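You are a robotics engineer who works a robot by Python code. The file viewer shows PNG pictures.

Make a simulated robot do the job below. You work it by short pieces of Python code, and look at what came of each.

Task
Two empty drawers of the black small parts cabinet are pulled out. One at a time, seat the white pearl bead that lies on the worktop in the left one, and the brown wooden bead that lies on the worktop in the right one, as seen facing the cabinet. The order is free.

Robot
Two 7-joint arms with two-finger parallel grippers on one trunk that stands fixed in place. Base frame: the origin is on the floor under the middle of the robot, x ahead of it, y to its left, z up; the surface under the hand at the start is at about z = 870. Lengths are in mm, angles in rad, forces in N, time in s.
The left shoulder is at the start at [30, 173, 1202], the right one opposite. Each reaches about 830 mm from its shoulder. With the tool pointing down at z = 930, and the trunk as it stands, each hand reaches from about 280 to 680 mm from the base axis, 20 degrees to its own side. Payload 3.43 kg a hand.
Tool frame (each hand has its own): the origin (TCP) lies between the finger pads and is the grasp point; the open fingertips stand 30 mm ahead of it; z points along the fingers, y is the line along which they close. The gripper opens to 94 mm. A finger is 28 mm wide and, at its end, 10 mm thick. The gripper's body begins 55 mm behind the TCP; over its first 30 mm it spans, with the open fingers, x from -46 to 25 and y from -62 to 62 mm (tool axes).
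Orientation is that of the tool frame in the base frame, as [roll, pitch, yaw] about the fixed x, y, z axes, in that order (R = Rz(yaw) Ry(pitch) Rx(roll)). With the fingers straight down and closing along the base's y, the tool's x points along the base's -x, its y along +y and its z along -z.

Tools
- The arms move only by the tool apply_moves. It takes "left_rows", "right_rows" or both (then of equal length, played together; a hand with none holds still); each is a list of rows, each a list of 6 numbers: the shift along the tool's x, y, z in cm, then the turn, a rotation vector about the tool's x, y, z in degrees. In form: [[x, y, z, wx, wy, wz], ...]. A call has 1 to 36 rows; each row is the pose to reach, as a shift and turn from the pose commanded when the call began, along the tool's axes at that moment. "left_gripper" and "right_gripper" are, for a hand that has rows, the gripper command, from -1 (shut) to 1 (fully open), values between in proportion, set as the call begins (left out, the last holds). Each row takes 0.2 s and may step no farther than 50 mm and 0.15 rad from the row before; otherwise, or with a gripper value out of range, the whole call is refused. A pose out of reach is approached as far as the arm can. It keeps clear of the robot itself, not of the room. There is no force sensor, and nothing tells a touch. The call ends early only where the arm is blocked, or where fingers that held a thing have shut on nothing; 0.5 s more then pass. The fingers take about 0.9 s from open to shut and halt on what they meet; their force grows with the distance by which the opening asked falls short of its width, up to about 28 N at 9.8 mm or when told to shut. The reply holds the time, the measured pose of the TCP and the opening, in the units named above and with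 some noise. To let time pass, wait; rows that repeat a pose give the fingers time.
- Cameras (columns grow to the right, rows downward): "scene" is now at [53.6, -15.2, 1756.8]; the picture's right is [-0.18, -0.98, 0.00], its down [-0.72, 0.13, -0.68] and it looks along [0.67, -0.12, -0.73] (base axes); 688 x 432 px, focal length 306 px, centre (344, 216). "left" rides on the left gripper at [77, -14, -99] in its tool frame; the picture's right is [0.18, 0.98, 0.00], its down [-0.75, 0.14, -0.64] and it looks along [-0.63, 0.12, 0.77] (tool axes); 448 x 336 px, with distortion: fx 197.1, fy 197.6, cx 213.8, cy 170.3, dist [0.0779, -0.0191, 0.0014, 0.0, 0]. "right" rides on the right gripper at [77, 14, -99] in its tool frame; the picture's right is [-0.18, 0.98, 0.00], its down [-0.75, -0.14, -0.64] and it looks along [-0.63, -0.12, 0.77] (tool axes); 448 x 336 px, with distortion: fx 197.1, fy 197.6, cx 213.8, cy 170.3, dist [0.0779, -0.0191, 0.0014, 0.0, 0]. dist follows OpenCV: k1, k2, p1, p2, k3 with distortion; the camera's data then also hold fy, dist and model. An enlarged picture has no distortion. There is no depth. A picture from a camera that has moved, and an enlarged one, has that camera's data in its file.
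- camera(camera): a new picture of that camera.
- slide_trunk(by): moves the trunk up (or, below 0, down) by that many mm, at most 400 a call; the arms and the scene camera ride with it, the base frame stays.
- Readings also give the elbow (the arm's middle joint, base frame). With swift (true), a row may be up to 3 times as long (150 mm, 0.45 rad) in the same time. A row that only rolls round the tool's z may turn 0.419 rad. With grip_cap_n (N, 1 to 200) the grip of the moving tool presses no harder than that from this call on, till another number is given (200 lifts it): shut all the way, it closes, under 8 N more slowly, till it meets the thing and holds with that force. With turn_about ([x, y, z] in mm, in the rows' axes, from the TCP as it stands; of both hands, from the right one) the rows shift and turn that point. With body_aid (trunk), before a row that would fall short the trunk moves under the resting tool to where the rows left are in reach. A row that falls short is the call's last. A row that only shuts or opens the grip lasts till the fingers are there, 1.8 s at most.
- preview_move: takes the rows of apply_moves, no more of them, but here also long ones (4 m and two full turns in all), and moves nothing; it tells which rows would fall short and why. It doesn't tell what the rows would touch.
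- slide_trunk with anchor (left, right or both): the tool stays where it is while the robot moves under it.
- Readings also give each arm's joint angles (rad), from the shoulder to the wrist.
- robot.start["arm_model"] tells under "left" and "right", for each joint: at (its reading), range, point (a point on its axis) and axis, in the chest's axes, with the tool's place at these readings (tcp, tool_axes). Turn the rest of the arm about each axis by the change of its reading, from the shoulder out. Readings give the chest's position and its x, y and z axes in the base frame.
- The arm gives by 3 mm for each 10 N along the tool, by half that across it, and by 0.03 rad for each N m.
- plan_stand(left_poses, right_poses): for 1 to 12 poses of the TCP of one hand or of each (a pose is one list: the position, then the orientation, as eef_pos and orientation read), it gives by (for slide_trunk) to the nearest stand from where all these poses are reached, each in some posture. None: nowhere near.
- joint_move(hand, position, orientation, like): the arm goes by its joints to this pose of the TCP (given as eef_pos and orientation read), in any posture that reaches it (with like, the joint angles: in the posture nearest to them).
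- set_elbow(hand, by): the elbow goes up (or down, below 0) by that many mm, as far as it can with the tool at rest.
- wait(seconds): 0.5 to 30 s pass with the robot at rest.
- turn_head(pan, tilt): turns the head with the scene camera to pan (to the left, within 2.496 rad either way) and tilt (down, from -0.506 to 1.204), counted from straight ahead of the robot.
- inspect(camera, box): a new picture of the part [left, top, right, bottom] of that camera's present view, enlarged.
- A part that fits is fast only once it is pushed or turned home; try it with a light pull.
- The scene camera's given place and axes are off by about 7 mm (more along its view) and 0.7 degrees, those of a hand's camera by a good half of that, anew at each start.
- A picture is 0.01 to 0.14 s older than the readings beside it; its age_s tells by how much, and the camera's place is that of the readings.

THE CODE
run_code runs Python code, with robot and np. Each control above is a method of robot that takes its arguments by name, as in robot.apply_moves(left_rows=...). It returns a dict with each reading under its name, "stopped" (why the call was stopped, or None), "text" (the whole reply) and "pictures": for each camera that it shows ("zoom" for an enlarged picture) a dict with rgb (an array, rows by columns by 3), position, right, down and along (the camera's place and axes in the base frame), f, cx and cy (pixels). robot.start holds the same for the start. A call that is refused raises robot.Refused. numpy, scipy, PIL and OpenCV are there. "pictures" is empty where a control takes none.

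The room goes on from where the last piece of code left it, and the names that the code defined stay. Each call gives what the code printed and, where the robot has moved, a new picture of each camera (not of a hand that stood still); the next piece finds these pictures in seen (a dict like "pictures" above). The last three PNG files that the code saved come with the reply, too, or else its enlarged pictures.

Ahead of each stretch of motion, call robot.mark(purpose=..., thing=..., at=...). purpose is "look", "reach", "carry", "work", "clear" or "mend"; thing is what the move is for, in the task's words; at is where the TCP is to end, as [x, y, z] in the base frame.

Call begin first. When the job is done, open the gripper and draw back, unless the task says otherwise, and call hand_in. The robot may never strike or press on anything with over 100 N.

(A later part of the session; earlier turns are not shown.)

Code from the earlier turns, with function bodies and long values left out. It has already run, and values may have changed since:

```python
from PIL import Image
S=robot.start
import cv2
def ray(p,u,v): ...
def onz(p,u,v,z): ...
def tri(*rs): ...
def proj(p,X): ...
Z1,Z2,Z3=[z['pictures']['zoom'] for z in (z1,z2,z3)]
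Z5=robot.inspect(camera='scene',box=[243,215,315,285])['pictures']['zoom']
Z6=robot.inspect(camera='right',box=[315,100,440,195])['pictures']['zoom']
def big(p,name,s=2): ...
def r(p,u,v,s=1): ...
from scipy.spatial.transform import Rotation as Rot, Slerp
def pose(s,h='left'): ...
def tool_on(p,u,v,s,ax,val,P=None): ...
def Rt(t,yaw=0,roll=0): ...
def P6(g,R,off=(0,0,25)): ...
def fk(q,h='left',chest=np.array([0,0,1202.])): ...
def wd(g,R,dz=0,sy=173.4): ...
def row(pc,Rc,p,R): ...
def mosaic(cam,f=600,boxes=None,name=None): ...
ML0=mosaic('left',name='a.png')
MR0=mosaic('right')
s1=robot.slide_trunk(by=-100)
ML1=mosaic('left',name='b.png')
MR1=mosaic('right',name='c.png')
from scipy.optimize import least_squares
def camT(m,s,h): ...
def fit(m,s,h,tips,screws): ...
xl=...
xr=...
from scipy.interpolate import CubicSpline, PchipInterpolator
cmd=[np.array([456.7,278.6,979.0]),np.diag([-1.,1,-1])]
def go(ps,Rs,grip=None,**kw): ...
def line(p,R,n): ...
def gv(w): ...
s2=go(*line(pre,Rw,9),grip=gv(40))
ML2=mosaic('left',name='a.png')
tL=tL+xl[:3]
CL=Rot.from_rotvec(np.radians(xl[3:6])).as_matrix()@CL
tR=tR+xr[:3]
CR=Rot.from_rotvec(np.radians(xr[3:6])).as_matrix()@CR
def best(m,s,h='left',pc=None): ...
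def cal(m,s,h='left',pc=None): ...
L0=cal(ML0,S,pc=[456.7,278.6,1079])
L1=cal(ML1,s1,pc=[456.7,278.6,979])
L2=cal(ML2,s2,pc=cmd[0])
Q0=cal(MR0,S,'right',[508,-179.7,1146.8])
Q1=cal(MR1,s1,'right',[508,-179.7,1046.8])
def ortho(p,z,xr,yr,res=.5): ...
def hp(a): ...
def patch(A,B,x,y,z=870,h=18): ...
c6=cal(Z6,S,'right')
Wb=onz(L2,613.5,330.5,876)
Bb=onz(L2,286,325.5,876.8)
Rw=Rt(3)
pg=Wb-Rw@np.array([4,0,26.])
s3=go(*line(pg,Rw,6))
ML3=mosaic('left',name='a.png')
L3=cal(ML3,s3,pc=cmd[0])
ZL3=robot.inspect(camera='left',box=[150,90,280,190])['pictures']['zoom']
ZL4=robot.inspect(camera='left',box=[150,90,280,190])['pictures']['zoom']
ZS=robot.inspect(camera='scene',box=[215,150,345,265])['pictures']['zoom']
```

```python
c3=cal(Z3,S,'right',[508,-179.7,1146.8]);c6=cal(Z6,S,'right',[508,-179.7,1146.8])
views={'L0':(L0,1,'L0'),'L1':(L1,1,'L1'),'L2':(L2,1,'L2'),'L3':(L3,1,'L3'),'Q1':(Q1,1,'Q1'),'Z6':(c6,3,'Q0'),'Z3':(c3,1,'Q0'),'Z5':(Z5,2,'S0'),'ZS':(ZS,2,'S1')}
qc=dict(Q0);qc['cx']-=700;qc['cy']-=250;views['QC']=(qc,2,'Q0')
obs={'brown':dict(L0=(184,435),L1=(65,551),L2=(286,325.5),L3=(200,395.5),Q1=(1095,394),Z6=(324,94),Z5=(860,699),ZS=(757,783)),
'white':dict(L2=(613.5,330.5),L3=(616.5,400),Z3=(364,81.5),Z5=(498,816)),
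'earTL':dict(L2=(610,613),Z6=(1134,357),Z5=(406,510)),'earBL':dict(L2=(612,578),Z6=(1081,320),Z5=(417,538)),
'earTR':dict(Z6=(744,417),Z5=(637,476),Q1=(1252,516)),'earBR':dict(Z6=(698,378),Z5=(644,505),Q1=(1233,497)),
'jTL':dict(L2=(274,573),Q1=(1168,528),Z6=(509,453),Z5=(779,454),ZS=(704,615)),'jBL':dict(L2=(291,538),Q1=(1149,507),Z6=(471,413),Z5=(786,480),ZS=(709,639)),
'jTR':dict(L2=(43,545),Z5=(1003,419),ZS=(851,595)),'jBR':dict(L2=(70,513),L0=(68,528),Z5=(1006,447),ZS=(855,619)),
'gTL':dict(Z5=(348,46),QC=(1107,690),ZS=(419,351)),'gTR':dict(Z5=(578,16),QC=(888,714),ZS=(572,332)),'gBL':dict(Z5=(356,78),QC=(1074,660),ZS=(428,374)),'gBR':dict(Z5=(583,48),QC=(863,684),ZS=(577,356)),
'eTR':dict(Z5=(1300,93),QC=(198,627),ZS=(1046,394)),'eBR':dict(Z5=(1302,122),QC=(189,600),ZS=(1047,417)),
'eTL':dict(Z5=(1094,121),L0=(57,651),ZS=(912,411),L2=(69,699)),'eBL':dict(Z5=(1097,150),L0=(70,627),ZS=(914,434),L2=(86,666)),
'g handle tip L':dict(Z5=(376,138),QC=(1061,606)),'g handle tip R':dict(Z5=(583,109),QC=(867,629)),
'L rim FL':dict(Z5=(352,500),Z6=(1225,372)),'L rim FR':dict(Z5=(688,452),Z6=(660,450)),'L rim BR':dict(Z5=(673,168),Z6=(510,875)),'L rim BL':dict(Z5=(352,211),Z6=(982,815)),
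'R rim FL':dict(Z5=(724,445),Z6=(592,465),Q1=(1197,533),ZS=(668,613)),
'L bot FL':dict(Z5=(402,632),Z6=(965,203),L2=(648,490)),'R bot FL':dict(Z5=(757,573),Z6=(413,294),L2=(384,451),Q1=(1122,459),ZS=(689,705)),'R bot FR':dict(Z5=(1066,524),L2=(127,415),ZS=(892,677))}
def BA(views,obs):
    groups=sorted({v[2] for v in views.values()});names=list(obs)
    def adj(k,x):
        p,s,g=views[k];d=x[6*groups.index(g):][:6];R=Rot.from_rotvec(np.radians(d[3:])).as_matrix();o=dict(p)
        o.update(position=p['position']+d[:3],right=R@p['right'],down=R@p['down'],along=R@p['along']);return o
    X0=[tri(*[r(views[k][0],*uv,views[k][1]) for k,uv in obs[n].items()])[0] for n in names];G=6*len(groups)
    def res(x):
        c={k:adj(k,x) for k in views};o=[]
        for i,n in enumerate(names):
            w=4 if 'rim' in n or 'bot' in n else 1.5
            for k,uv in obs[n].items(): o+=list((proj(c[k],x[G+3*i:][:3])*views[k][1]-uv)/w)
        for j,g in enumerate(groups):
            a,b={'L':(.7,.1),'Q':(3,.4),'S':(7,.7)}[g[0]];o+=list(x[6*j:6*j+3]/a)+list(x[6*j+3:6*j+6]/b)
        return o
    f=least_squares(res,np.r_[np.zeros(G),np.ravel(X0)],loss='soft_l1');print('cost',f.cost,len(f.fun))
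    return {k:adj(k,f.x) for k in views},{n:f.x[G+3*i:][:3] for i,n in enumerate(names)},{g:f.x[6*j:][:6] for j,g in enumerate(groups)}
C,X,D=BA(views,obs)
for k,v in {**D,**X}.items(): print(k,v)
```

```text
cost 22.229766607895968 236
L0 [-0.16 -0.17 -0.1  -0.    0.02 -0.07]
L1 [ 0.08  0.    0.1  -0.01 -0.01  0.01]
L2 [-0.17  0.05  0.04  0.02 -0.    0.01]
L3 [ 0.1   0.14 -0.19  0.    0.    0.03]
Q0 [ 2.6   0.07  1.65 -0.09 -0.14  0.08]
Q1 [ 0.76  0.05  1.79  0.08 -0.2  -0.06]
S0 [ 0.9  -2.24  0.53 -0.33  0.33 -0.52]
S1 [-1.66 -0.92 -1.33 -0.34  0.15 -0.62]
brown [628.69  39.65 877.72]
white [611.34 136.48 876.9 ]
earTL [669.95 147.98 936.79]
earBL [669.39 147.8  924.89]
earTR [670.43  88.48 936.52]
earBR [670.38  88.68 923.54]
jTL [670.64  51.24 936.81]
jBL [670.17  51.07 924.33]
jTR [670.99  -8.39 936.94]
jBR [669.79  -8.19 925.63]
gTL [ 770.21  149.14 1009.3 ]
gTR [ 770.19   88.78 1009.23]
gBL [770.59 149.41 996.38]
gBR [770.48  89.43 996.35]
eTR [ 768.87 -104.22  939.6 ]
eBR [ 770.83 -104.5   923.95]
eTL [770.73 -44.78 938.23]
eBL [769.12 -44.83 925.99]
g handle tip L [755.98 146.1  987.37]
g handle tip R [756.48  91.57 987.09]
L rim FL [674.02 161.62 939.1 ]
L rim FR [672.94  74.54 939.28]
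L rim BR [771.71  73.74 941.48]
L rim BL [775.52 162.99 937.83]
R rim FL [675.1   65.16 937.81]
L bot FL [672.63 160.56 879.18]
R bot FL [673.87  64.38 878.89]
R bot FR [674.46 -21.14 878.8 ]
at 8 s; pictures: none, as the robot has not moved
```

```python
COR=np.array([14,0,30.])
def tilt_of(R): return np.degrees(np.arctan2(R[0,2],-R[2,2]))
def path(wps,n):
    W=np.array([list(cmd[0]+cmd[1]@COR)+[tilt_of(cmd[1])]]+wps,float)
    d=np.r_[0,np.cumsum(np.linalg.norm(np.diff(W,axis=0)*[1,1,1,1.5],axis=1))]
    f=PchipInterpolator(d/d[-1],W);u=(1-np.cos(np.pi*np.arange(1,n+1)/n))/2;Q=f(u)
    Rs=[Rt(q[3]) for q in Q];return [q[:3]-R@COR for q,R in zip(Q,Rs)],Rs
def boxpts(x,y,z,st=4):
    g=[np.linspace(a,b,max(2,int((b-a)/st)+1)) for a,b in (x,y,z)];return np.stack(np.meshgrid(*g),-1).reshape(-1,3)
OB={'face':((756,900),(-135,275),(943,1170)),'Lfront':((670,674),(74,162),(877,942)),'Rfront':((670,675),(-23,66),(877,942)),
'Lhandle':((655,670),(90,146),(900,919)),'Rhandle':((655,670),(-6,50),(900,919)),
'w1':((670,770),(159,163),(877,942)),'w2':((670,770),(62,77),(877,942)),'w3':((670,770),(-23,-19),(877,942))}
def clearance(ps,Rs,w):
    h=w/2
    T=np.vstack([boxpts((-14,14),(-h-10,h+10),(0,30)),boxpts((-14,14),(-h-15,h+15),(-42,0)),boxpts((-16,16),(-h-17,h+17),(-55,-42)),boxpts((-46,25),(-62,62),(-85,-55)),boxpts((-50,45),(-62,62),(-140,-85),8),boxpts((60,105),(-36,10),(-128,-85),8)])
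    out={k:1e9 for k in OB}
    for p,R in zip(ps,Rs):
        P=T@R.T+p
        for k,b in OB.items():
            b=np.array(b);out[k]=min(out[k],np.linalg.norm(np.maximum(0,np.maximum(b[:,0]-P,P-b[:,1])),axis=1).min())
    return {k:round(float(v),1) for k,v in out.items()}
cmd[0]=np.array([614.3,137.3,902.0])
wp=[[608,135,915,9],[630,128,957,18],[665,121,970,25],[697,118,960,27]]
cl=clearance(*path(wp,60),14);print(cl)
ps,Rs=path(wp,12)
assert min(cl.values())>12
robot.mark(purpose='carry',thing='white pearl bead',at=[float(v) for v in np.array([719,118,881.5])-Rt(27)@COR])
s5=go(ps,Rs)
ML5=mosaic('left',name='a.png');L5=cal(ML5,s5,pc=cmd[0])
ZS5=robot.inspect(camera='scene',box=[215,170,345,265])['pictures']['zoom'];big(ZS5,'b.png',2)
ZR5=robot.inspect(camera='right',box=[320,140,448,260])['pictures']['zoom'];big(ZR5,'c.png',3)
```

```text
{'face': 34.1, 'Lfront': 21.6, 'Rfront': 23.5, 'Lhandle': 19.0, 'Rhandle': 47.6, 'w1': 21.6, 'w2': 21.6, 'w3': 96.7}
time_s: 10.6
left_eef_pos: [697.0, 117.2, 992.6]
left_orientation: [-3.14, 0.476, -3.14]
left_grip_width: 13.0
left_joint angles: [-0.159, 1.012, -0.058, 0.988, -0.485, 0.75, 0.347]
left_elbow: [318.4, 179.6, 1246.1]
right_eef_pos: [508.0, -179.6, 1046.0]
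right_orientation: [3.141, 0.002, -3.141]
right_grip_width: 94.0
right_joint angles: [-0.148, 0.564, -0.079, 1.508, -0.342, 1.126, 0.239]
right_elbow: [231.6, -230.5, 1350.2]
left joints allow a turn about the tool's z of: [3.491, -3.142]
trunk travel left (down, up): [-219.0, 191.0]
chest position: [-0.2, 0.9, 1102.7]
chest axes: [[1.0, 0.0, 0.0001], [0.0, 1.0, 0.0], [-0.0001, 0.0, 1.0]]
head pan, tilt: [-0.18, 0.824]
stopped None cmd [695.85 118.   993.09]
at 11 s; pictures: scene, left, a.png, b.png, c.png
```

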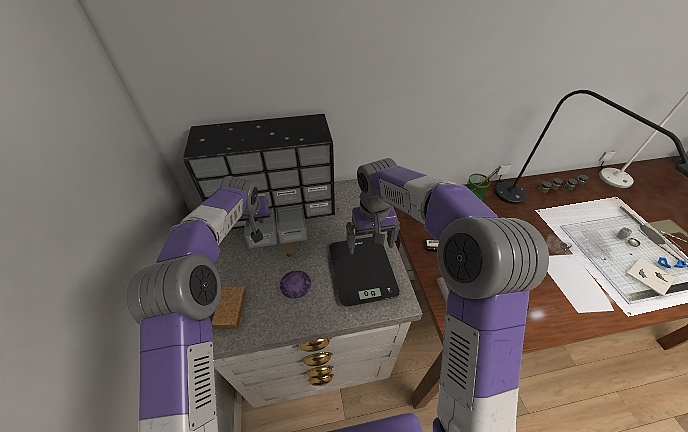

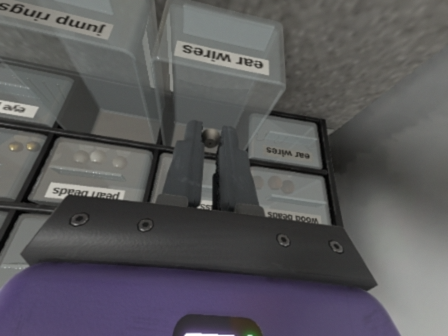

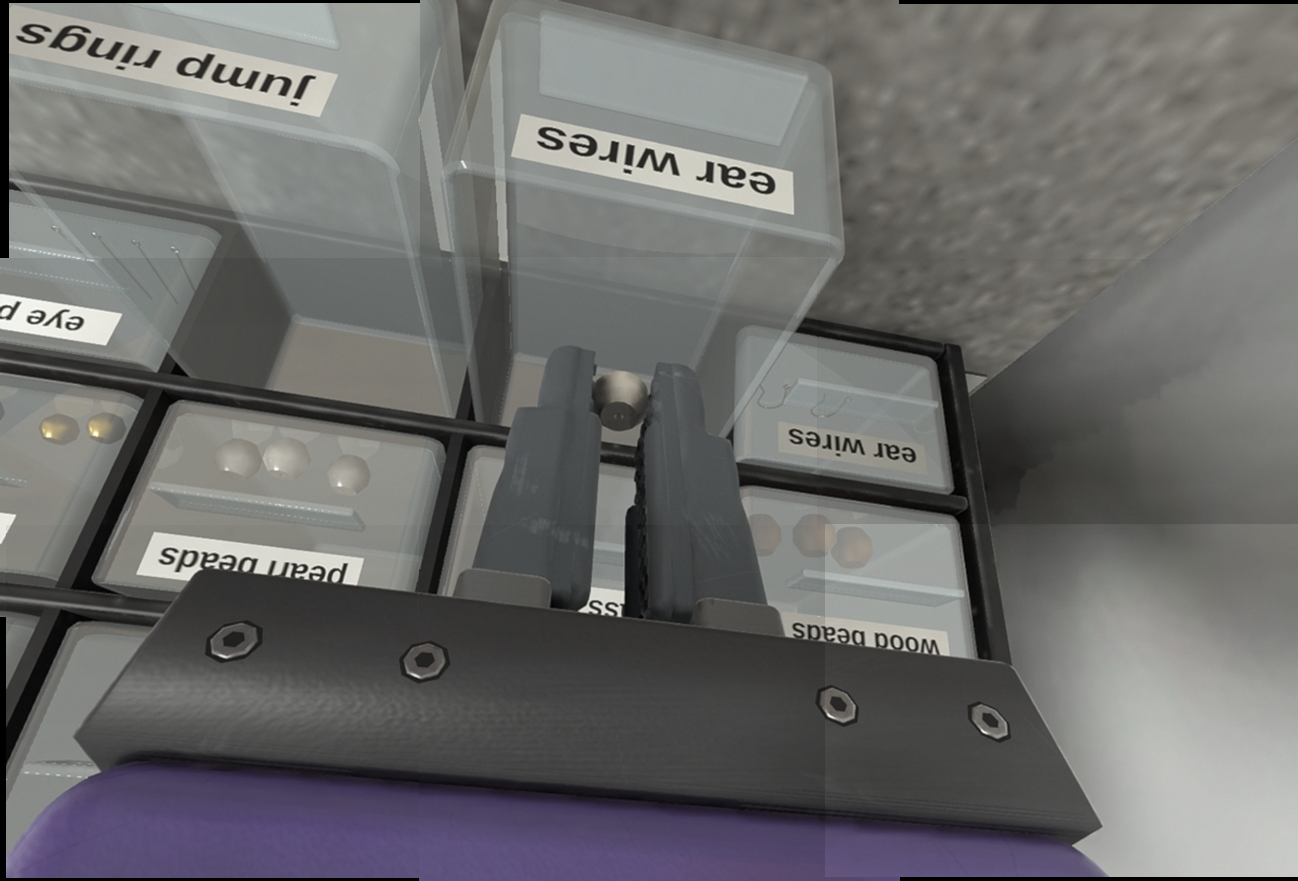

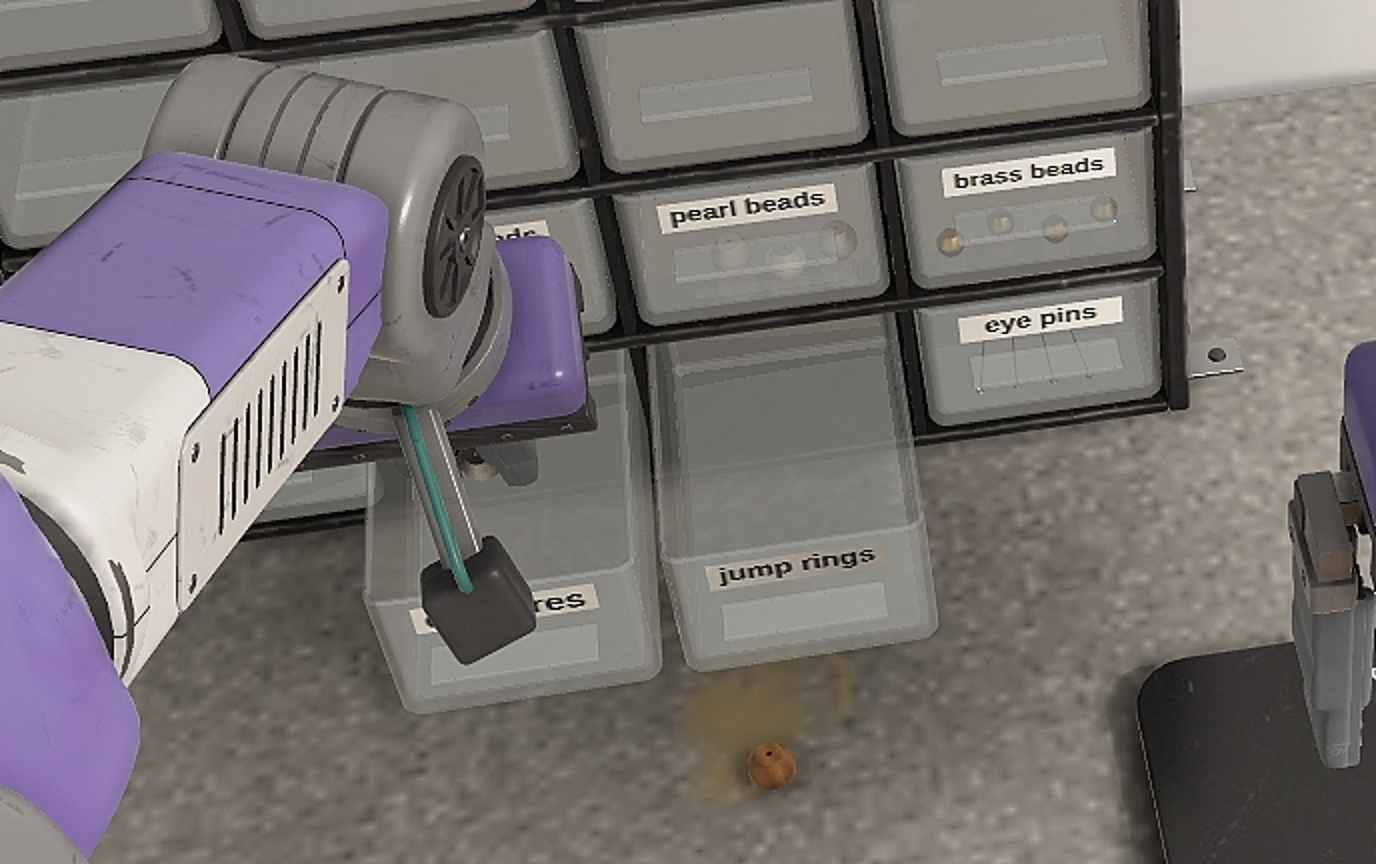

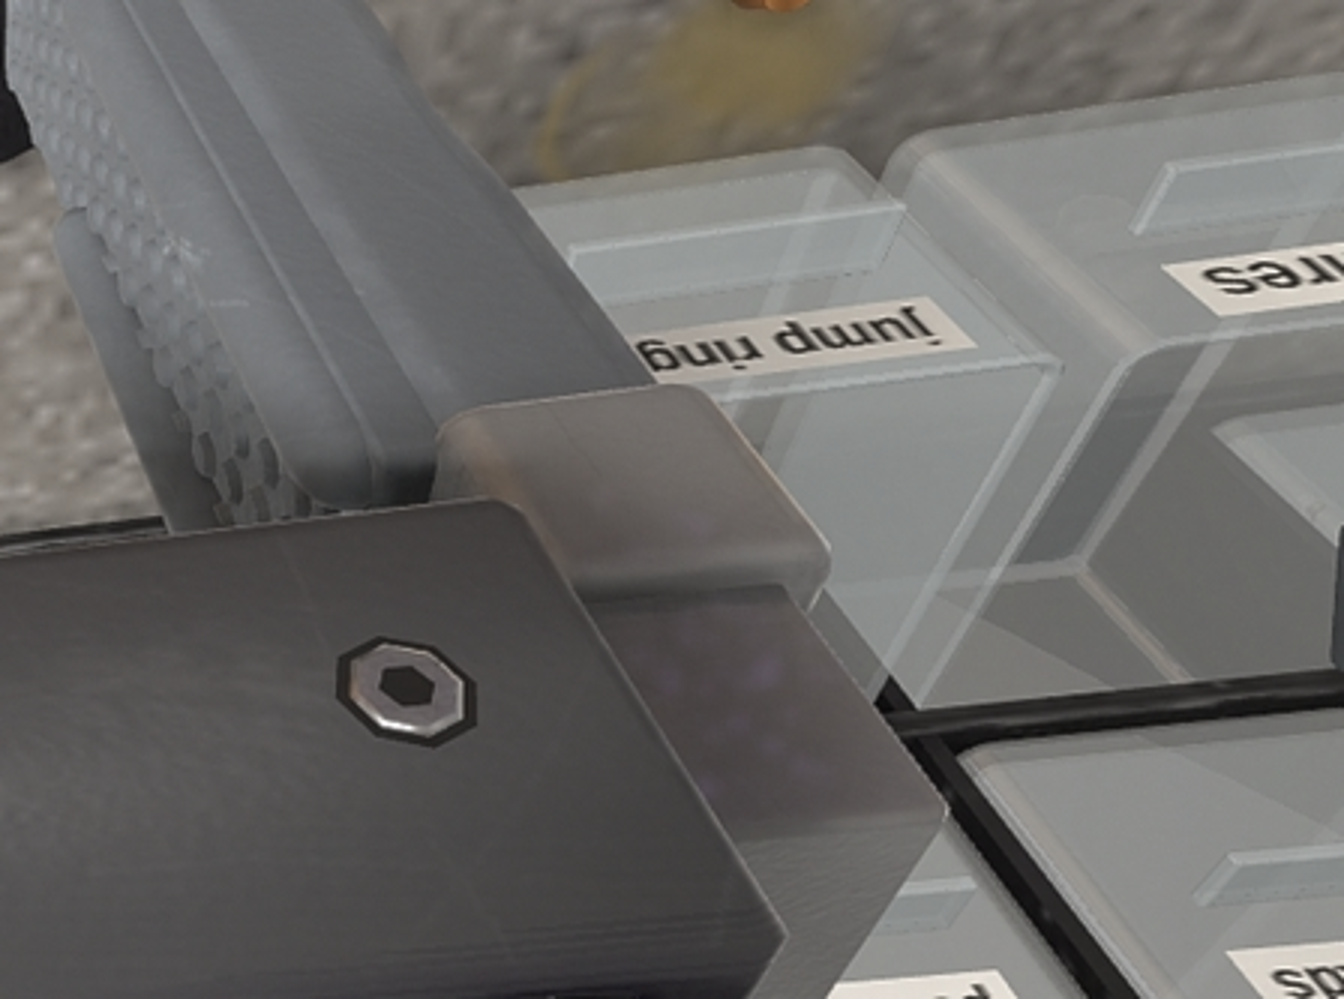

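```python
views.update(L5=(L5,1,'L5'),ZS5=(ZS5,2,'S1'),ZR5=(cal(ZR5,s5,'right'),3,'Q5'))
for n,uv in dict(earTL=(793,214),earBL=(793,172),earTR=(512,156),earBR=(521,114),jTL=(321,117),jBL=(338,74),eTL=(106,345),eBL=(123,315)).items(): obs[n]['L5']=uv
for n,uv in dict(jTL=(976,346),jBL=(927,296),earTR=(1221,316),earBR=(1162,265)).items(): obs[n]['ZR5']=uv
obs['L rim FL']['L5']=(839,250);obs['L rim FR']['L5']=(447,173);obs['R rim FL']['L5']=(397,162);obs['L bot FL']['L5']=(826,66)
obs.update(p1=dict(L5=(238,459),ZS5=(838,241)),p2=dict(L5=(287,458),ZS5=(785,260)),p3=dict(L5=(349,474),ZS5=(731,253)),
 b1=dict(L5=(60,429),ZS5=(1001,223)),b2=dict(L5=(105,428),ZS5=(950,243)),
 pTR=dict(L5=(136,572),ZS5=(833,184)),pBR=dict(L5=(154,533),ZS5=(837,210)),pBL=dict(L5=(363,560),ZS5=(663,234)),
 backcornerL=dict(Z6=(716,789),ZR5=(1081,570),Z5=(409,226)))
C,X,D=BA(views,obs)
for k,v in {**D,**X}.items(): print(k,v)
print('pearl d',40/600*((X['p3']-L5['position'])@L5['along']),'brass d',31/600*((X['b2']-L5['position'])@L5['along']))
print(L5['P'][0],cmd[0],tool_on(L5,620,401,1,2,26,L5['P']))
```

```text
cost 33.0859592228223 318
L0 [-0.15 -0.21 -0.05 -0.01  0.02 -0.07]
L1 [ 0.08 -0.01  0.12 -0.01 -0.02  0.01]
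L2 [ 0.02 -0.16  0.1   0.04 -0.01 -0.03]
L3 [ 0.29 -0.01 -0.12 -0.   -0.01  0.02]
L5 [-0.58  0.63 -0.33 -0.    0.02  0.04]
Q0 [ 3.61 -1.27  3.   -0.03  0.05  0.06]
Q1 [ 0.73 -0.58  1.99  0.09 -0.2  -0.13]
Q5 [ 2.96  0.52  1.47 -0.1  -0.06 -0.01]
S0 [-3.74 -1.65 -0.98 -0.29  0.07 -0.69]
S1 [-3.34 -0.48 -1.24 -0.3   0.07 -0.76]
brown [629.14  39.22 877.43]
white [611.76 136.28 876.82]
earTL [670.71 147.77 936.66]
earBL [670.12 147.63 924.72]
earTR [670.97  87.93 936.64]
earBR [670.79  87.92 923.84]
jTL [671.24  50.7  936.55]
jBL [670.86  50.59 923.99]
jTR [671.45  -9.03 936.66]
jBR [670.27  -8.82 925.31]
gTL [ 771.26  148.56 1009.28]
gTR [ 771.12   88.04 1009.17]
gBL [771.65 148.83 996.37]
gBR [771.43  88.71 996.28]
eTR [ 769.34 -105.34  939.42]
eBR [ 771.29 -105.61  923.77]
eTL [771.35 -45.8  937.8 ]
eBL [770.85 -45.79 925.06]
g handle tip L [756.96 145.56 987.35]
g handle tip R [757.38  90.9  987.01]
L rim FL [674.37 160.65 939.79]
L rim FR [674.87  74.81 938.42]
L rim BR [772.59  73.06 941.27]
L rim BL [776.47 162.5  937.73]
R rim FL [675.99  64.66 937.82]
L bot FL [672.68 159.63 879.76]
R bot FL [674.44  63.92 878.63]
R bot FR [675.02 -21.79 878.41]
p1 [793.94  -6.59 961.73]
p2 [786.94  12.6  961.9 ]
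p3 [794.73  31.34 961.43]
b1 [794.54 -65.57 959.77]
b2 [786.5  -46.2  960.49]
pTR [ 769.71   -8.36 1010.45]
pBR [769.97  -8.25 998.33]
pBL [769.06  51.35 998.56]
backcornerL [817.15 157.76 882.84]
pearl d 14.539117296239823 brass d 10.431799925302485
[696.55 117.61 993.49] [695.85 118.   993.09] [ 3.45  0.06 26.  ]
at 11 s; pictures: none, as the robot has not moved
```

```python
wp=[[718,118,884.0,27]]
cl=clearance(*path(wp,40),28);print(cl)
assert min(cl.values())>8
ps,Rs=path(wp,8)
robot.mark(purpose='carry',thing='white pearl bead',at=[float(v) for v in ps[-1]])
s6=go(ps,Rs)
ML6=mosaic('left',name='a.png');L6=cal(ML6,s6,pc=cmd[0])
ZL6=robot.inspect(camera='left',box=[150,90,280,190])['pictures']['zoom'];big(ZL6,'b.png',2)
ZR6=robot.inspect(camera='right',box=[320,140,448,260])['pictures']['zoom'];big(ZR6,'c.png',3)
print(L6['P'][0]+L6['P'][1]@COR)
```

```text
{'face': 23.1, 'Lfront': 10.9, 'Rfront': 12.7, 'Lhandle': 27.0, 'Rhandle': 36.2, 'w1': 11.3, 'w2': 11.3, 'w3': 76.1}
time_s: 12.7
left_eef_pos: [716.7, 118.3, 917.5]
left_orientation: [3.141, 0.476, -3.14]
left_grip_width: 13.0
left_joint angles: [-0.108, 1.21, -0.059, 0.829, -0.48, 0.695, 0.323]
left_elbow: [344.9, 168.7, 1185.8]
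right_eef_pos: [508.0, -179.6, 1045.9]
right_orientation: [3.141, 0.002, -3.141]
right_grip_width: 94.0
right_joint angles: [-0.148, 0.564, -0.079, 1.508, -0.342, 1.126, 0.239]
right_elbow: [231.6, -230.5, 1350.2]
left joints allow a turn about the tool's z of: [3.491, -3.142]
trunk travel left (down, up): [-219.0, 191.0]
chest position: [-0.2, 0.9, 1102.7]
chest axes: [[1.0, 0.0, 0.0001], [0.0, 1.0, 0.0], [-0.0001, 0.0, 1.0]]
head pan, tilt: [-0.18, 0.824]
stopped None cmd [716.85 118.   917.09]
[718.55 118.07 884.81]
at 13 s; pictures: scene, left, a.png, b.png, c.png
```

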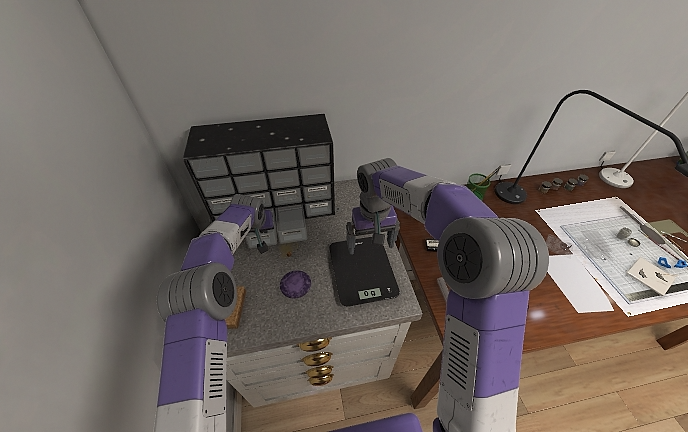

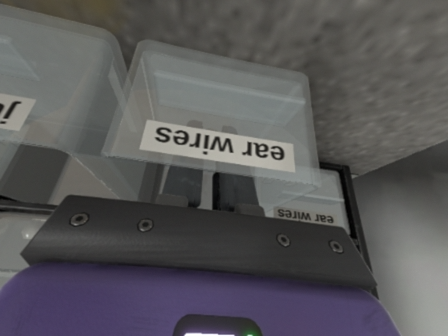

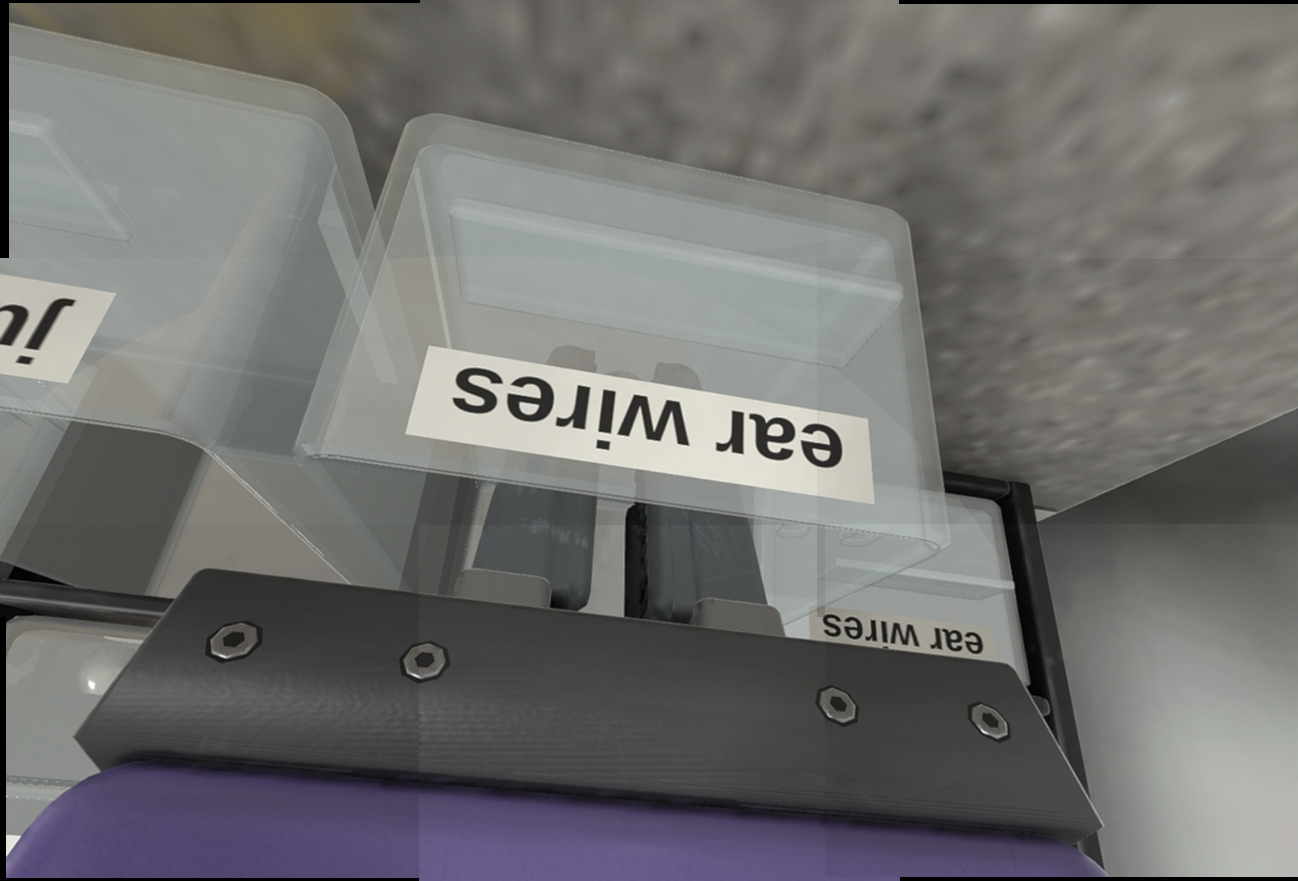

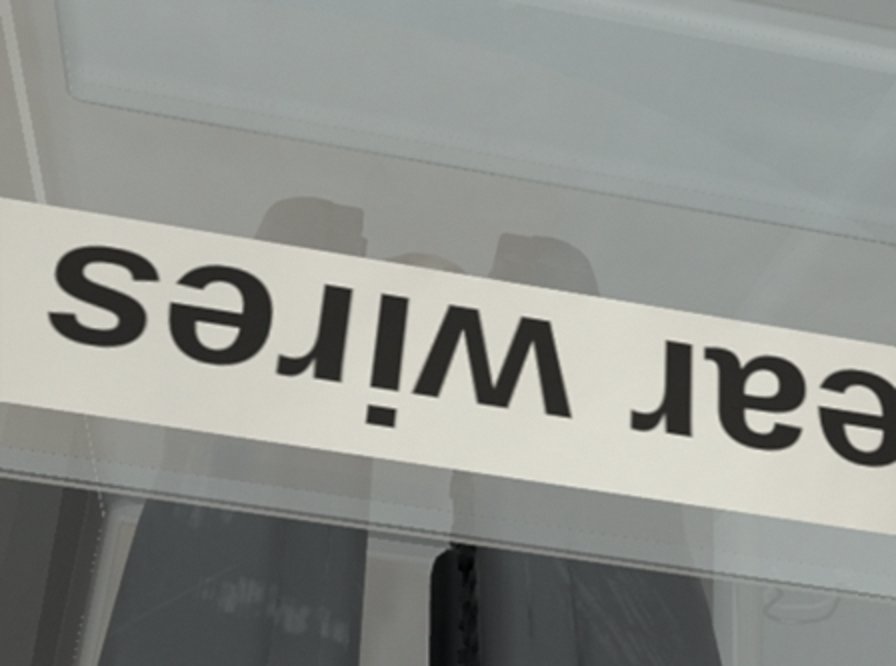

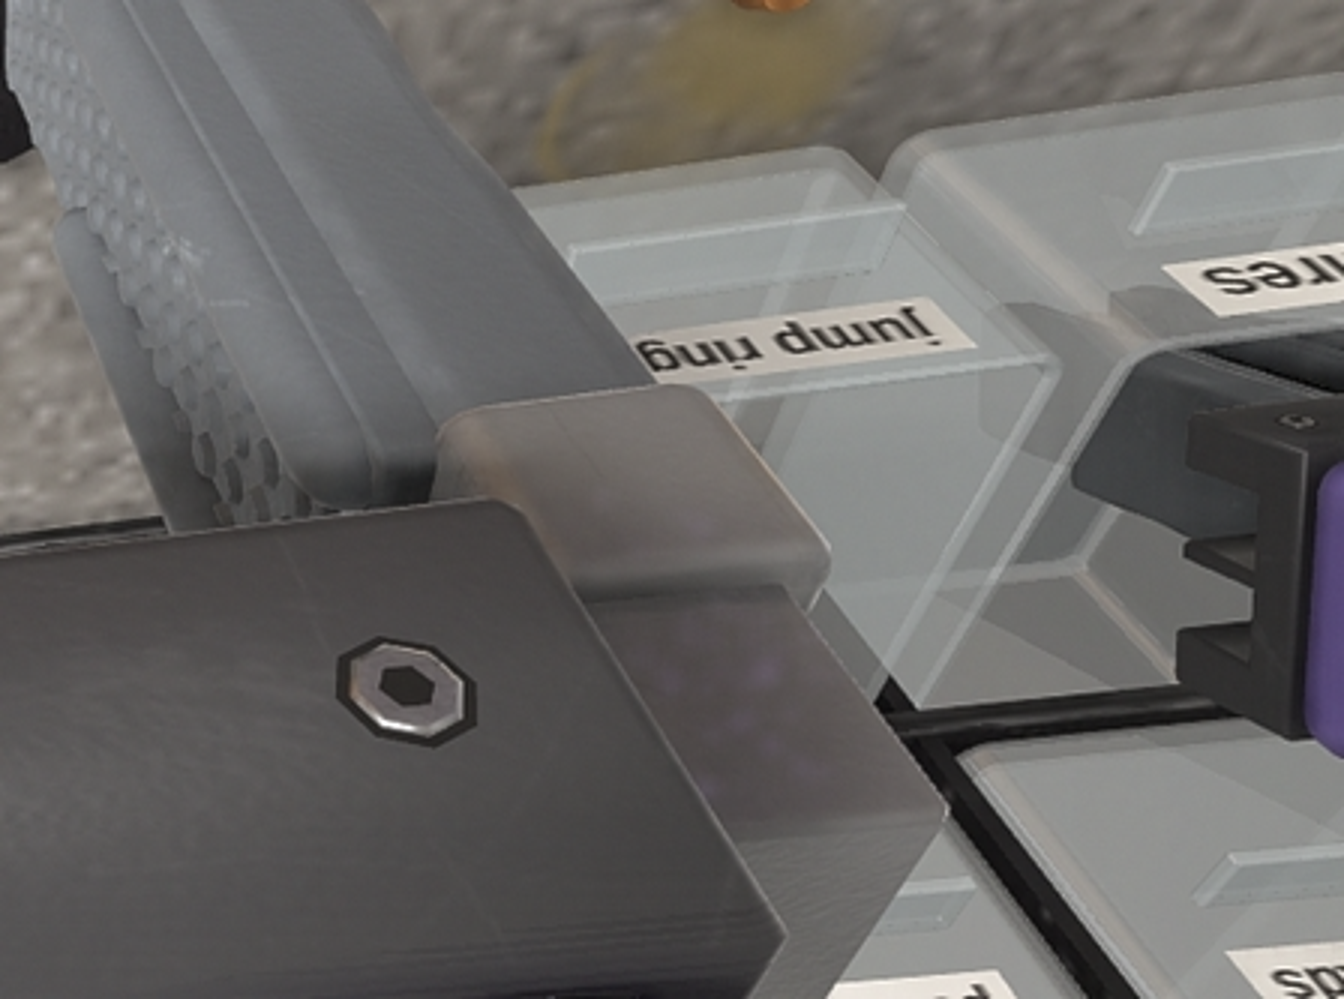

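```python
robot.mark(purpose='clear',thing='white pearl bead',at=[float(v) for v in np.array([694,116,962])-Rt(27)@COR])
s7=go([cmd[0]],[cmd[1]],grip=gv(31))
ZL7=robot.inspect(camera='left',box=[150,80,280,180])['pictures']['zoom'];big(ZL7,'a.png',2)
ZR7=robot.inspect(camera='right',box=[380,140,448,200])['pictures']['zoom'];big(ZR7,'b.png',2)
Bb=np.array([629.2,39.2,877.0]);Rb=Rt(5);pgb=Bb-Rb@np.array([4,0,25.5]);cb=pgb+Rb@COR;print(cb)
wp=[[697,118,955,27],[668,102,972,25],[630,66,958,16],[620,41,915,7]]
print(clearance(*path(wp,80),32))
```

```text
time_s: 13.4
left_eef_pos: [716.7, 117.9, 917.3]
left_orientation: [-3.14, 0.476, -3.139]
left_grip_width: 31.3
left_joint angles: [-0.108, 1.21, -0.061, 0.831, -0.48, 0.695, 0.325]
left_elbow: [344.9, 168.7, 1185.8]
right_eef_pos: [508.1, -179.6, 1045.9]
right_orientation: [3.141, 0.002, -3.141]
right_grip_width: 94.0
right_joint angles: [-0.148, 0.564, -0.079, 1.508, -0.342, 1.126, 0.239]
right_elbow: [231.6, -230.5, 1350.2]
left joints allow a turn about the tool's z of: [3.491, -3.142]
trunk travel left (down, up): [-219.0, 191.0]
chest position: [-0.1, 0.9, 1102.7]
chest axes: [[1.0, 0.0, 0.0], [0.0, 1.0, 0.0], [0.0, 0.0, 1.0]]
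head pan, tilt: [-0.18, 0.824]
stopped None cmd [716.85 118.   917.09]
[619.63  39.2  871.65]
{'face': 19.9, 'Lfront': 10.9, 'Rfront': 12.9, 'Lhandle': 22.6, 'Rhandle': 7.2, 'w1': 9.6, 'w2': 9.6, 'w3': 39.3}
at 13 s; pictures: scene, left, a.png, b.png
```

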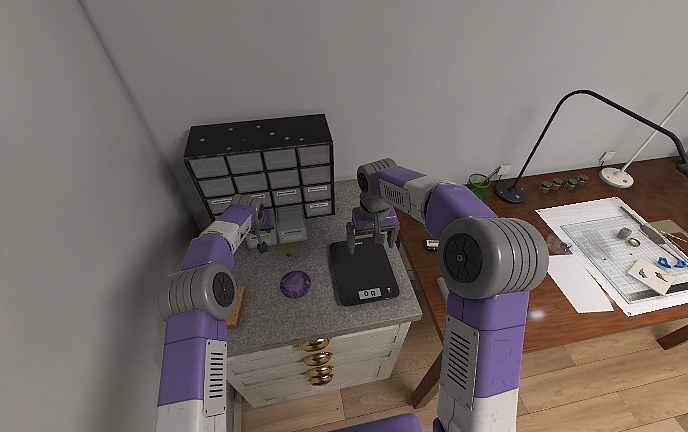

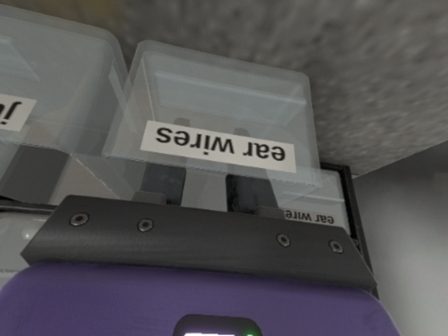

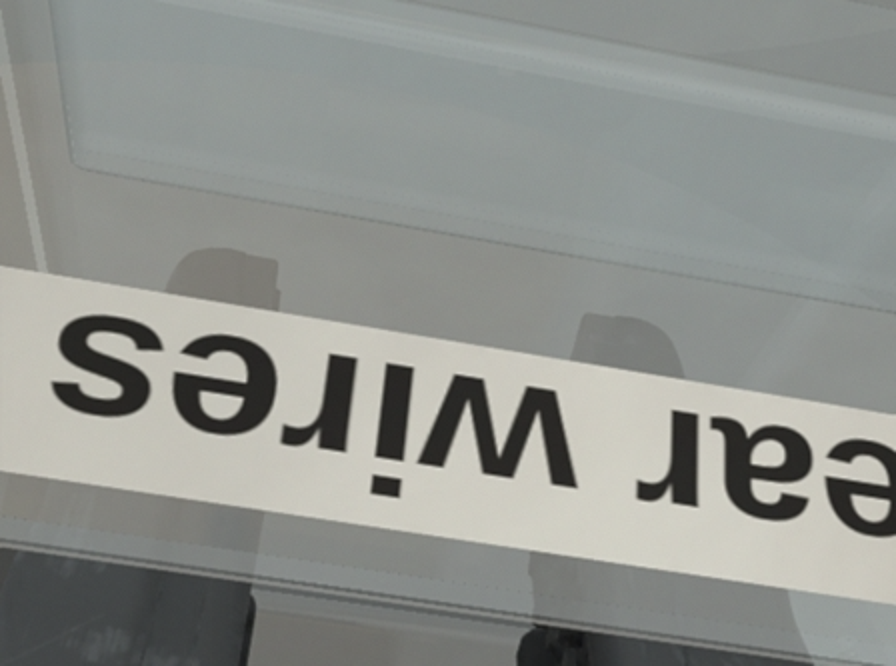

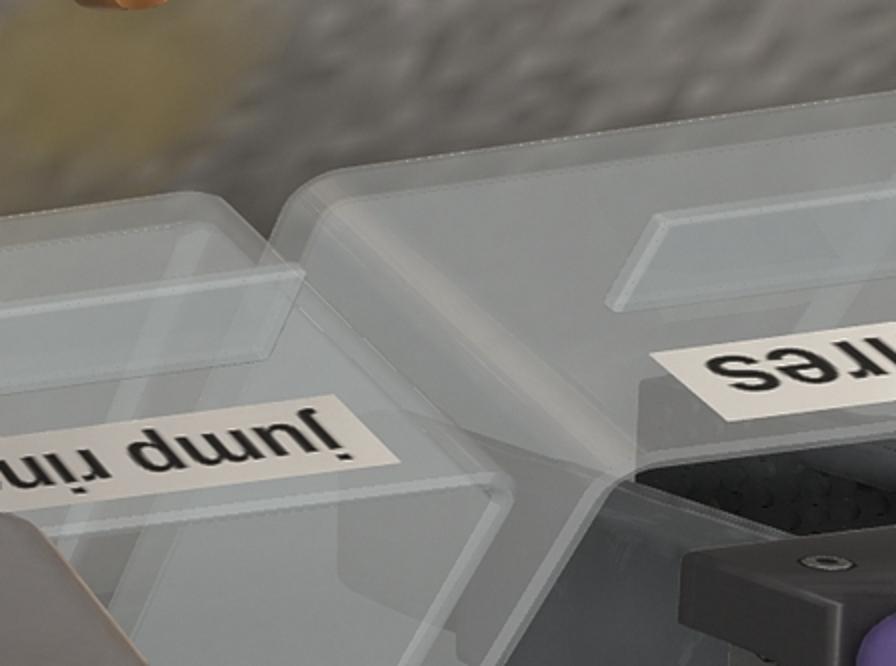

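```python
wp=[[694,116,962,27]]
print(clearance(*path(wp,40),32))
ps,Rs=path(wp,6)
robot.mark(purpose='clear',thing='white pearl bead',at=[float(v) for v in ps[-1]])
s8=go(ps,Rs)
ML8=mosaic('left',name='a.png');L8=cal(ML8,s8,pc=cmd[0])
ZR8=robot.inspect(camera='right',box=[320,140,448,260])['pictures']['zoom'];big(ZR8,'b.png',2)
```

```text
{'face': 23.2, 'Lfront': 10.9, 'Rfront': 12.9, 'Lhandle': 27.0, 'Rhandle': 36.4, 'w1': 9.6, 'w2': 9.2, 'w3': 76.1}
time_s: 15.1
left_eef_pos: [693.5, 116.9, 994.9]
left_orientation: [-3.14, 0.476, -3.141]
left_grip_width: 31.3
left_joint angles: [-0.173, 1.0, -0.073, 1.009, -0.476, 0.744, 0.353]
left_elbow: [316.6, 179.3, 1255.7]
right_eef_pos: [508.1, -179.6, 1045.8]
right_orientation: [3.141, 0.002, -3.141]
right_grip_width: 94.0
right_joint angles: [-0.148, 0.564, -0.079, 1.508, -0.342, 1.126, 0.239]
right_elbow: [231.6, -230.5, 1350.2]
left joints allow a turn about the tool's z of: [3.665, -3.316]
trunk travel left (down, up): [-219.0, 191.0]
chest position: [-0.1, 0.9, 1102.7]
chest axes: [[1.0, 0.0, 0.0], [0.0, 1.0, 0.0], [0.0, 0.0, 1.0]]
head pan, tilt: [-0.18, 0.824]
stopped None cmd [692.85 116.   995.09]
at 15 s; pictures: scene, left, a.png, b.png
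```

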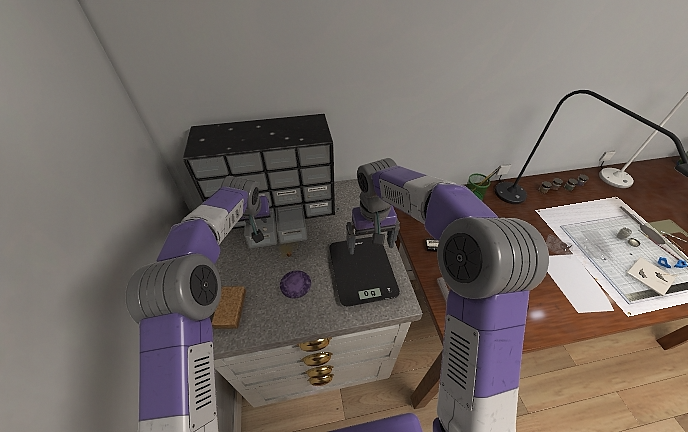

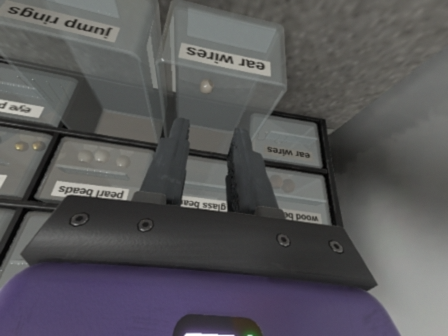

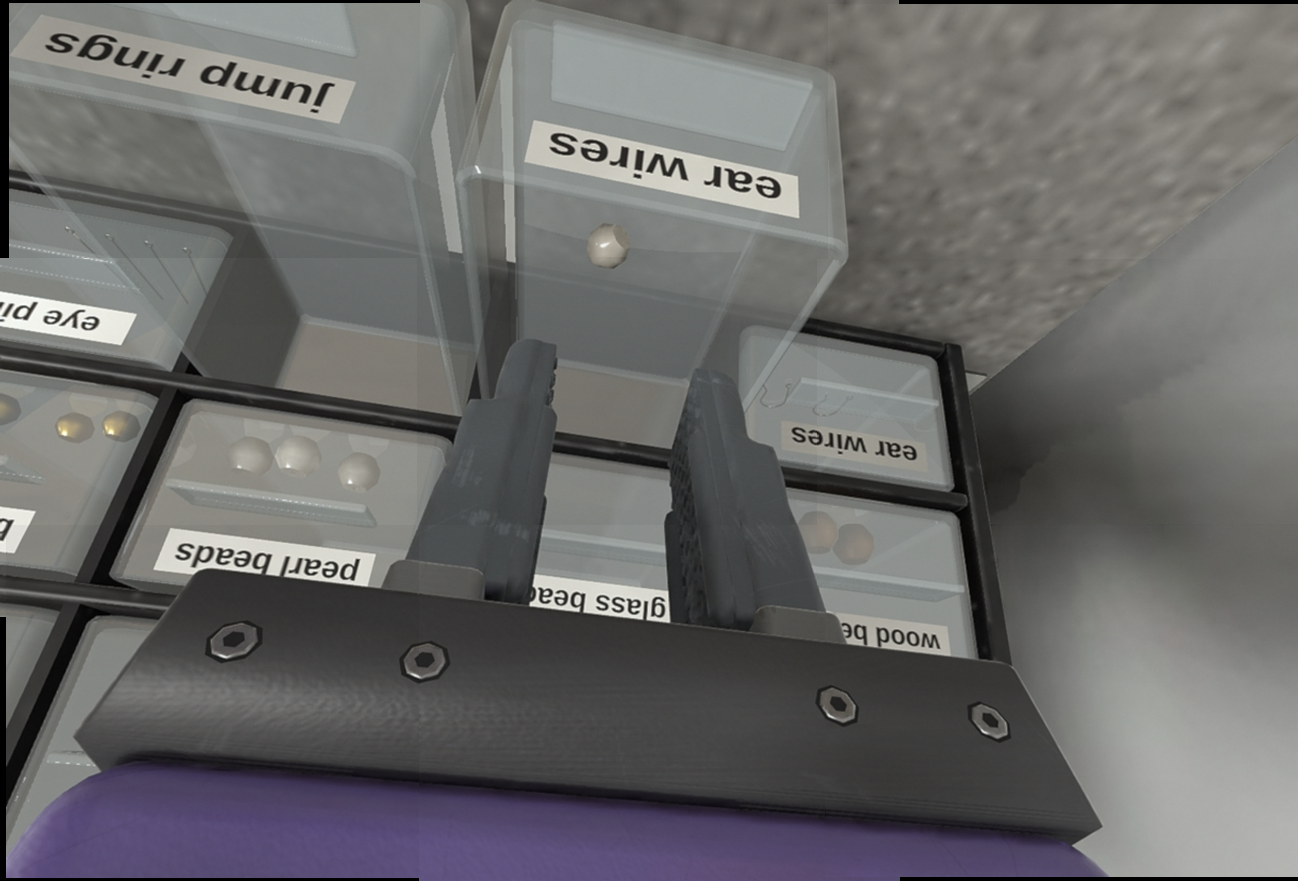

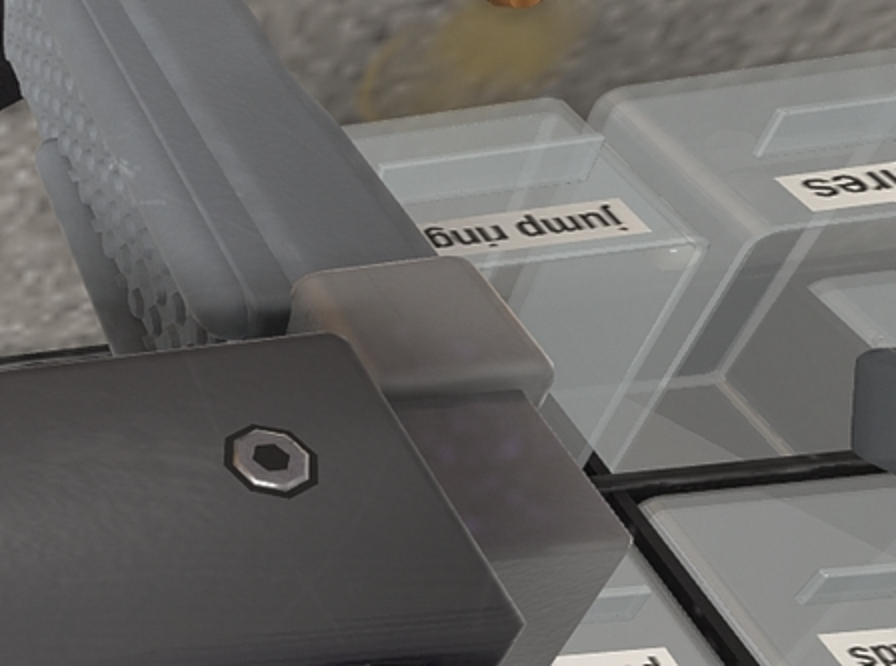

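```python
print('pearl',tri(ray(L8,608,245),ray(C['ZR5'],671/2,254/2)))
Rb=Rt(4);pgb=Bb-Rb@np.array([4.5,0,25.3]);cb=pgb+Rb@COR;print(cb)
wp=[[660,94,967,23],[624,60,951,14],[613,41,913,6],[cb[0],cb[1]-0.2,cb[2],4]]
cl=clearance(*path(wp,80),41);print(cl)
assert min(cl.values())>9
ps,Rs=path(wp,14)
robot.mark(purpose='reach',thing='brown wooden bead',at=[float(v) for v in ps[-1]])
s9=go(ps,Rs,grip=gv(40))
ML9=mosaic('left',name='a.png');L9=cal(ML9,s9,pc=cmd[0])
ZL9=robot.inspect(camera='left',box=[150,90,280,190])['pictures']['zoom'];big(ZL9,'b.png',2)
print(L9['P'][0],proj(L9,Bb))
```

```text
pearl (array([736.53, 108.87, 888.96]), [0.8, 0.8])
[620.05  39.2  871.65]
{'face': 37.1, 'Lfront': 18.3, 'Rfront': 18.3, 'Lhandle': 18.0, 'Rhandle': 8.8, 'w1': 23.6, 'w2': 18.3, 'w3': 18.3}
Traceback (most recent call last):
  File "code20", line 6, in <module>
    assert min(cl.values())>9
           ^^^^^^^^^^^^^^^^^^
AssertionError
at 15 s; pictures: none, as the robot has not moved
```

```python
wp=[[660,94,967,23],[622,60,951,14],[611,40,903,5],[cb[0],cb[1]-0.2,cb[2],4]]
cl=clearance(*path(wp,80),41);print(cl)
assert min(cl.values())>10
ps,Rs=path(wp,14)
robot.mark(purpose='reach',thing='brown wooden bead',at=[float(v) for v in ps[-1]])
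s9=go(ps,Rs,grip=gv(40))
ML9=mosaic('left',name='a.png');L9=cal(ML9,s9,pc=cmd[0])
ZL9=robot.inspect(camera='left',box=[150,90,280,190])['pictures']['zoom'];big(ZL9,'b.png',2)
print(L9['P'][0],proj(L9,Bb))
```

```text
{'face': 37.1, 'Lfront': 18.3, 'Rfront': 18.3, 'Lhandle': 18.0, 'Rhandle': 8.8, 'w1': 23.6, 'w2': 18.3, 'w3': 18.3}
Traceback (most recent call last):
  File "code21", line 4, in <module>
    assert min(cl.values())>10
           ^^^^^^^^^^^^^^^^^^^
AssertionError
at 15 s; pictures: none, as the robot has not moved
```

```python
wp=[[660,94,967,23],[624,60,951,14],[616,40,908,5],[cb[0],cb[1]-0.2,cb[2],4]]
cl=clearance(*path(wp,80),41);print(cl,clearance([pgb],[Rb],41))
assert min(cl.values())>8
ps,Rs=path(wp,14)
robot.mark(purpose='reach',thing='brown wooden bead',at=[float(v) for v in ps[-1]])
s9=go(ps,Rs,grip=gv(40))
ML9=mosaic('left',name='a.png');L9=cal(ML9,s9,pc=cmd[0])
ZL9=robot.inspect(camera='left',box=[150,90,280,190])['pictures']['zoom'];big(ZL9,'b.png',2)
print(L9['P'][0],proj(L9,Bb))
```

```text
{'face': 37.1, 'Lfront': 18.3, 'Rfront': 18.3, 'Lhandle': 18.0, 'Rhandle': 8.8, 'w1': 23.6, 'w2': 18.3, 'w3': 18.3} {'face': 80.1, 'Lfront': 18.3, 'Rfront': 18.3, 'Lhandle': 17.8, 'Rhandle': 8.8, 'w1': 60.6, 'w2': 18.3, 'w3': 18.3}
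time_s: 18.1
left_eef_pos: [631.5, 38.1, 902.7]
left_orientation: [-3.139, 0.072, -3.139]
left_grip_width: 40.3
left_joint angles: [-0.213, 1.276, 0.0, 0.761, -0.393, 1.136, 0.375]
left_elbow: [343.0, 129.8, 1180.3]
right_eef_pos: [508.2, -179.6, 1045.8]
right_orientation: [3.141, 0.002, -3.141]
right_grip_width: 94.0
right_joint angles: [-0.148, 0.564, -0.079, 1.508, -0.342, 1.124, 0.239]
right_elbow: [231.6, -230.5, 1350.2]
left joints allow a turn about the tool's z of: [3.491, -2.793]
trunk travel left (down, up): [-219.0, 191.0]
chest position: [-0.0, 0.9, 1103.0]
chest axes: [[1.0, 0.0, -0.0001], [0.0, 1.0, 0.0], [0.0001, 0.0, 1.0]]
head pan, tilt: [-0.18, 0.824]
stopped None cmd [631.92  39.   902.55]
[631.8   38.55 902.97] [623.44 398.37]
at 18 s; pictures: scene, left, a.png, b.png
```

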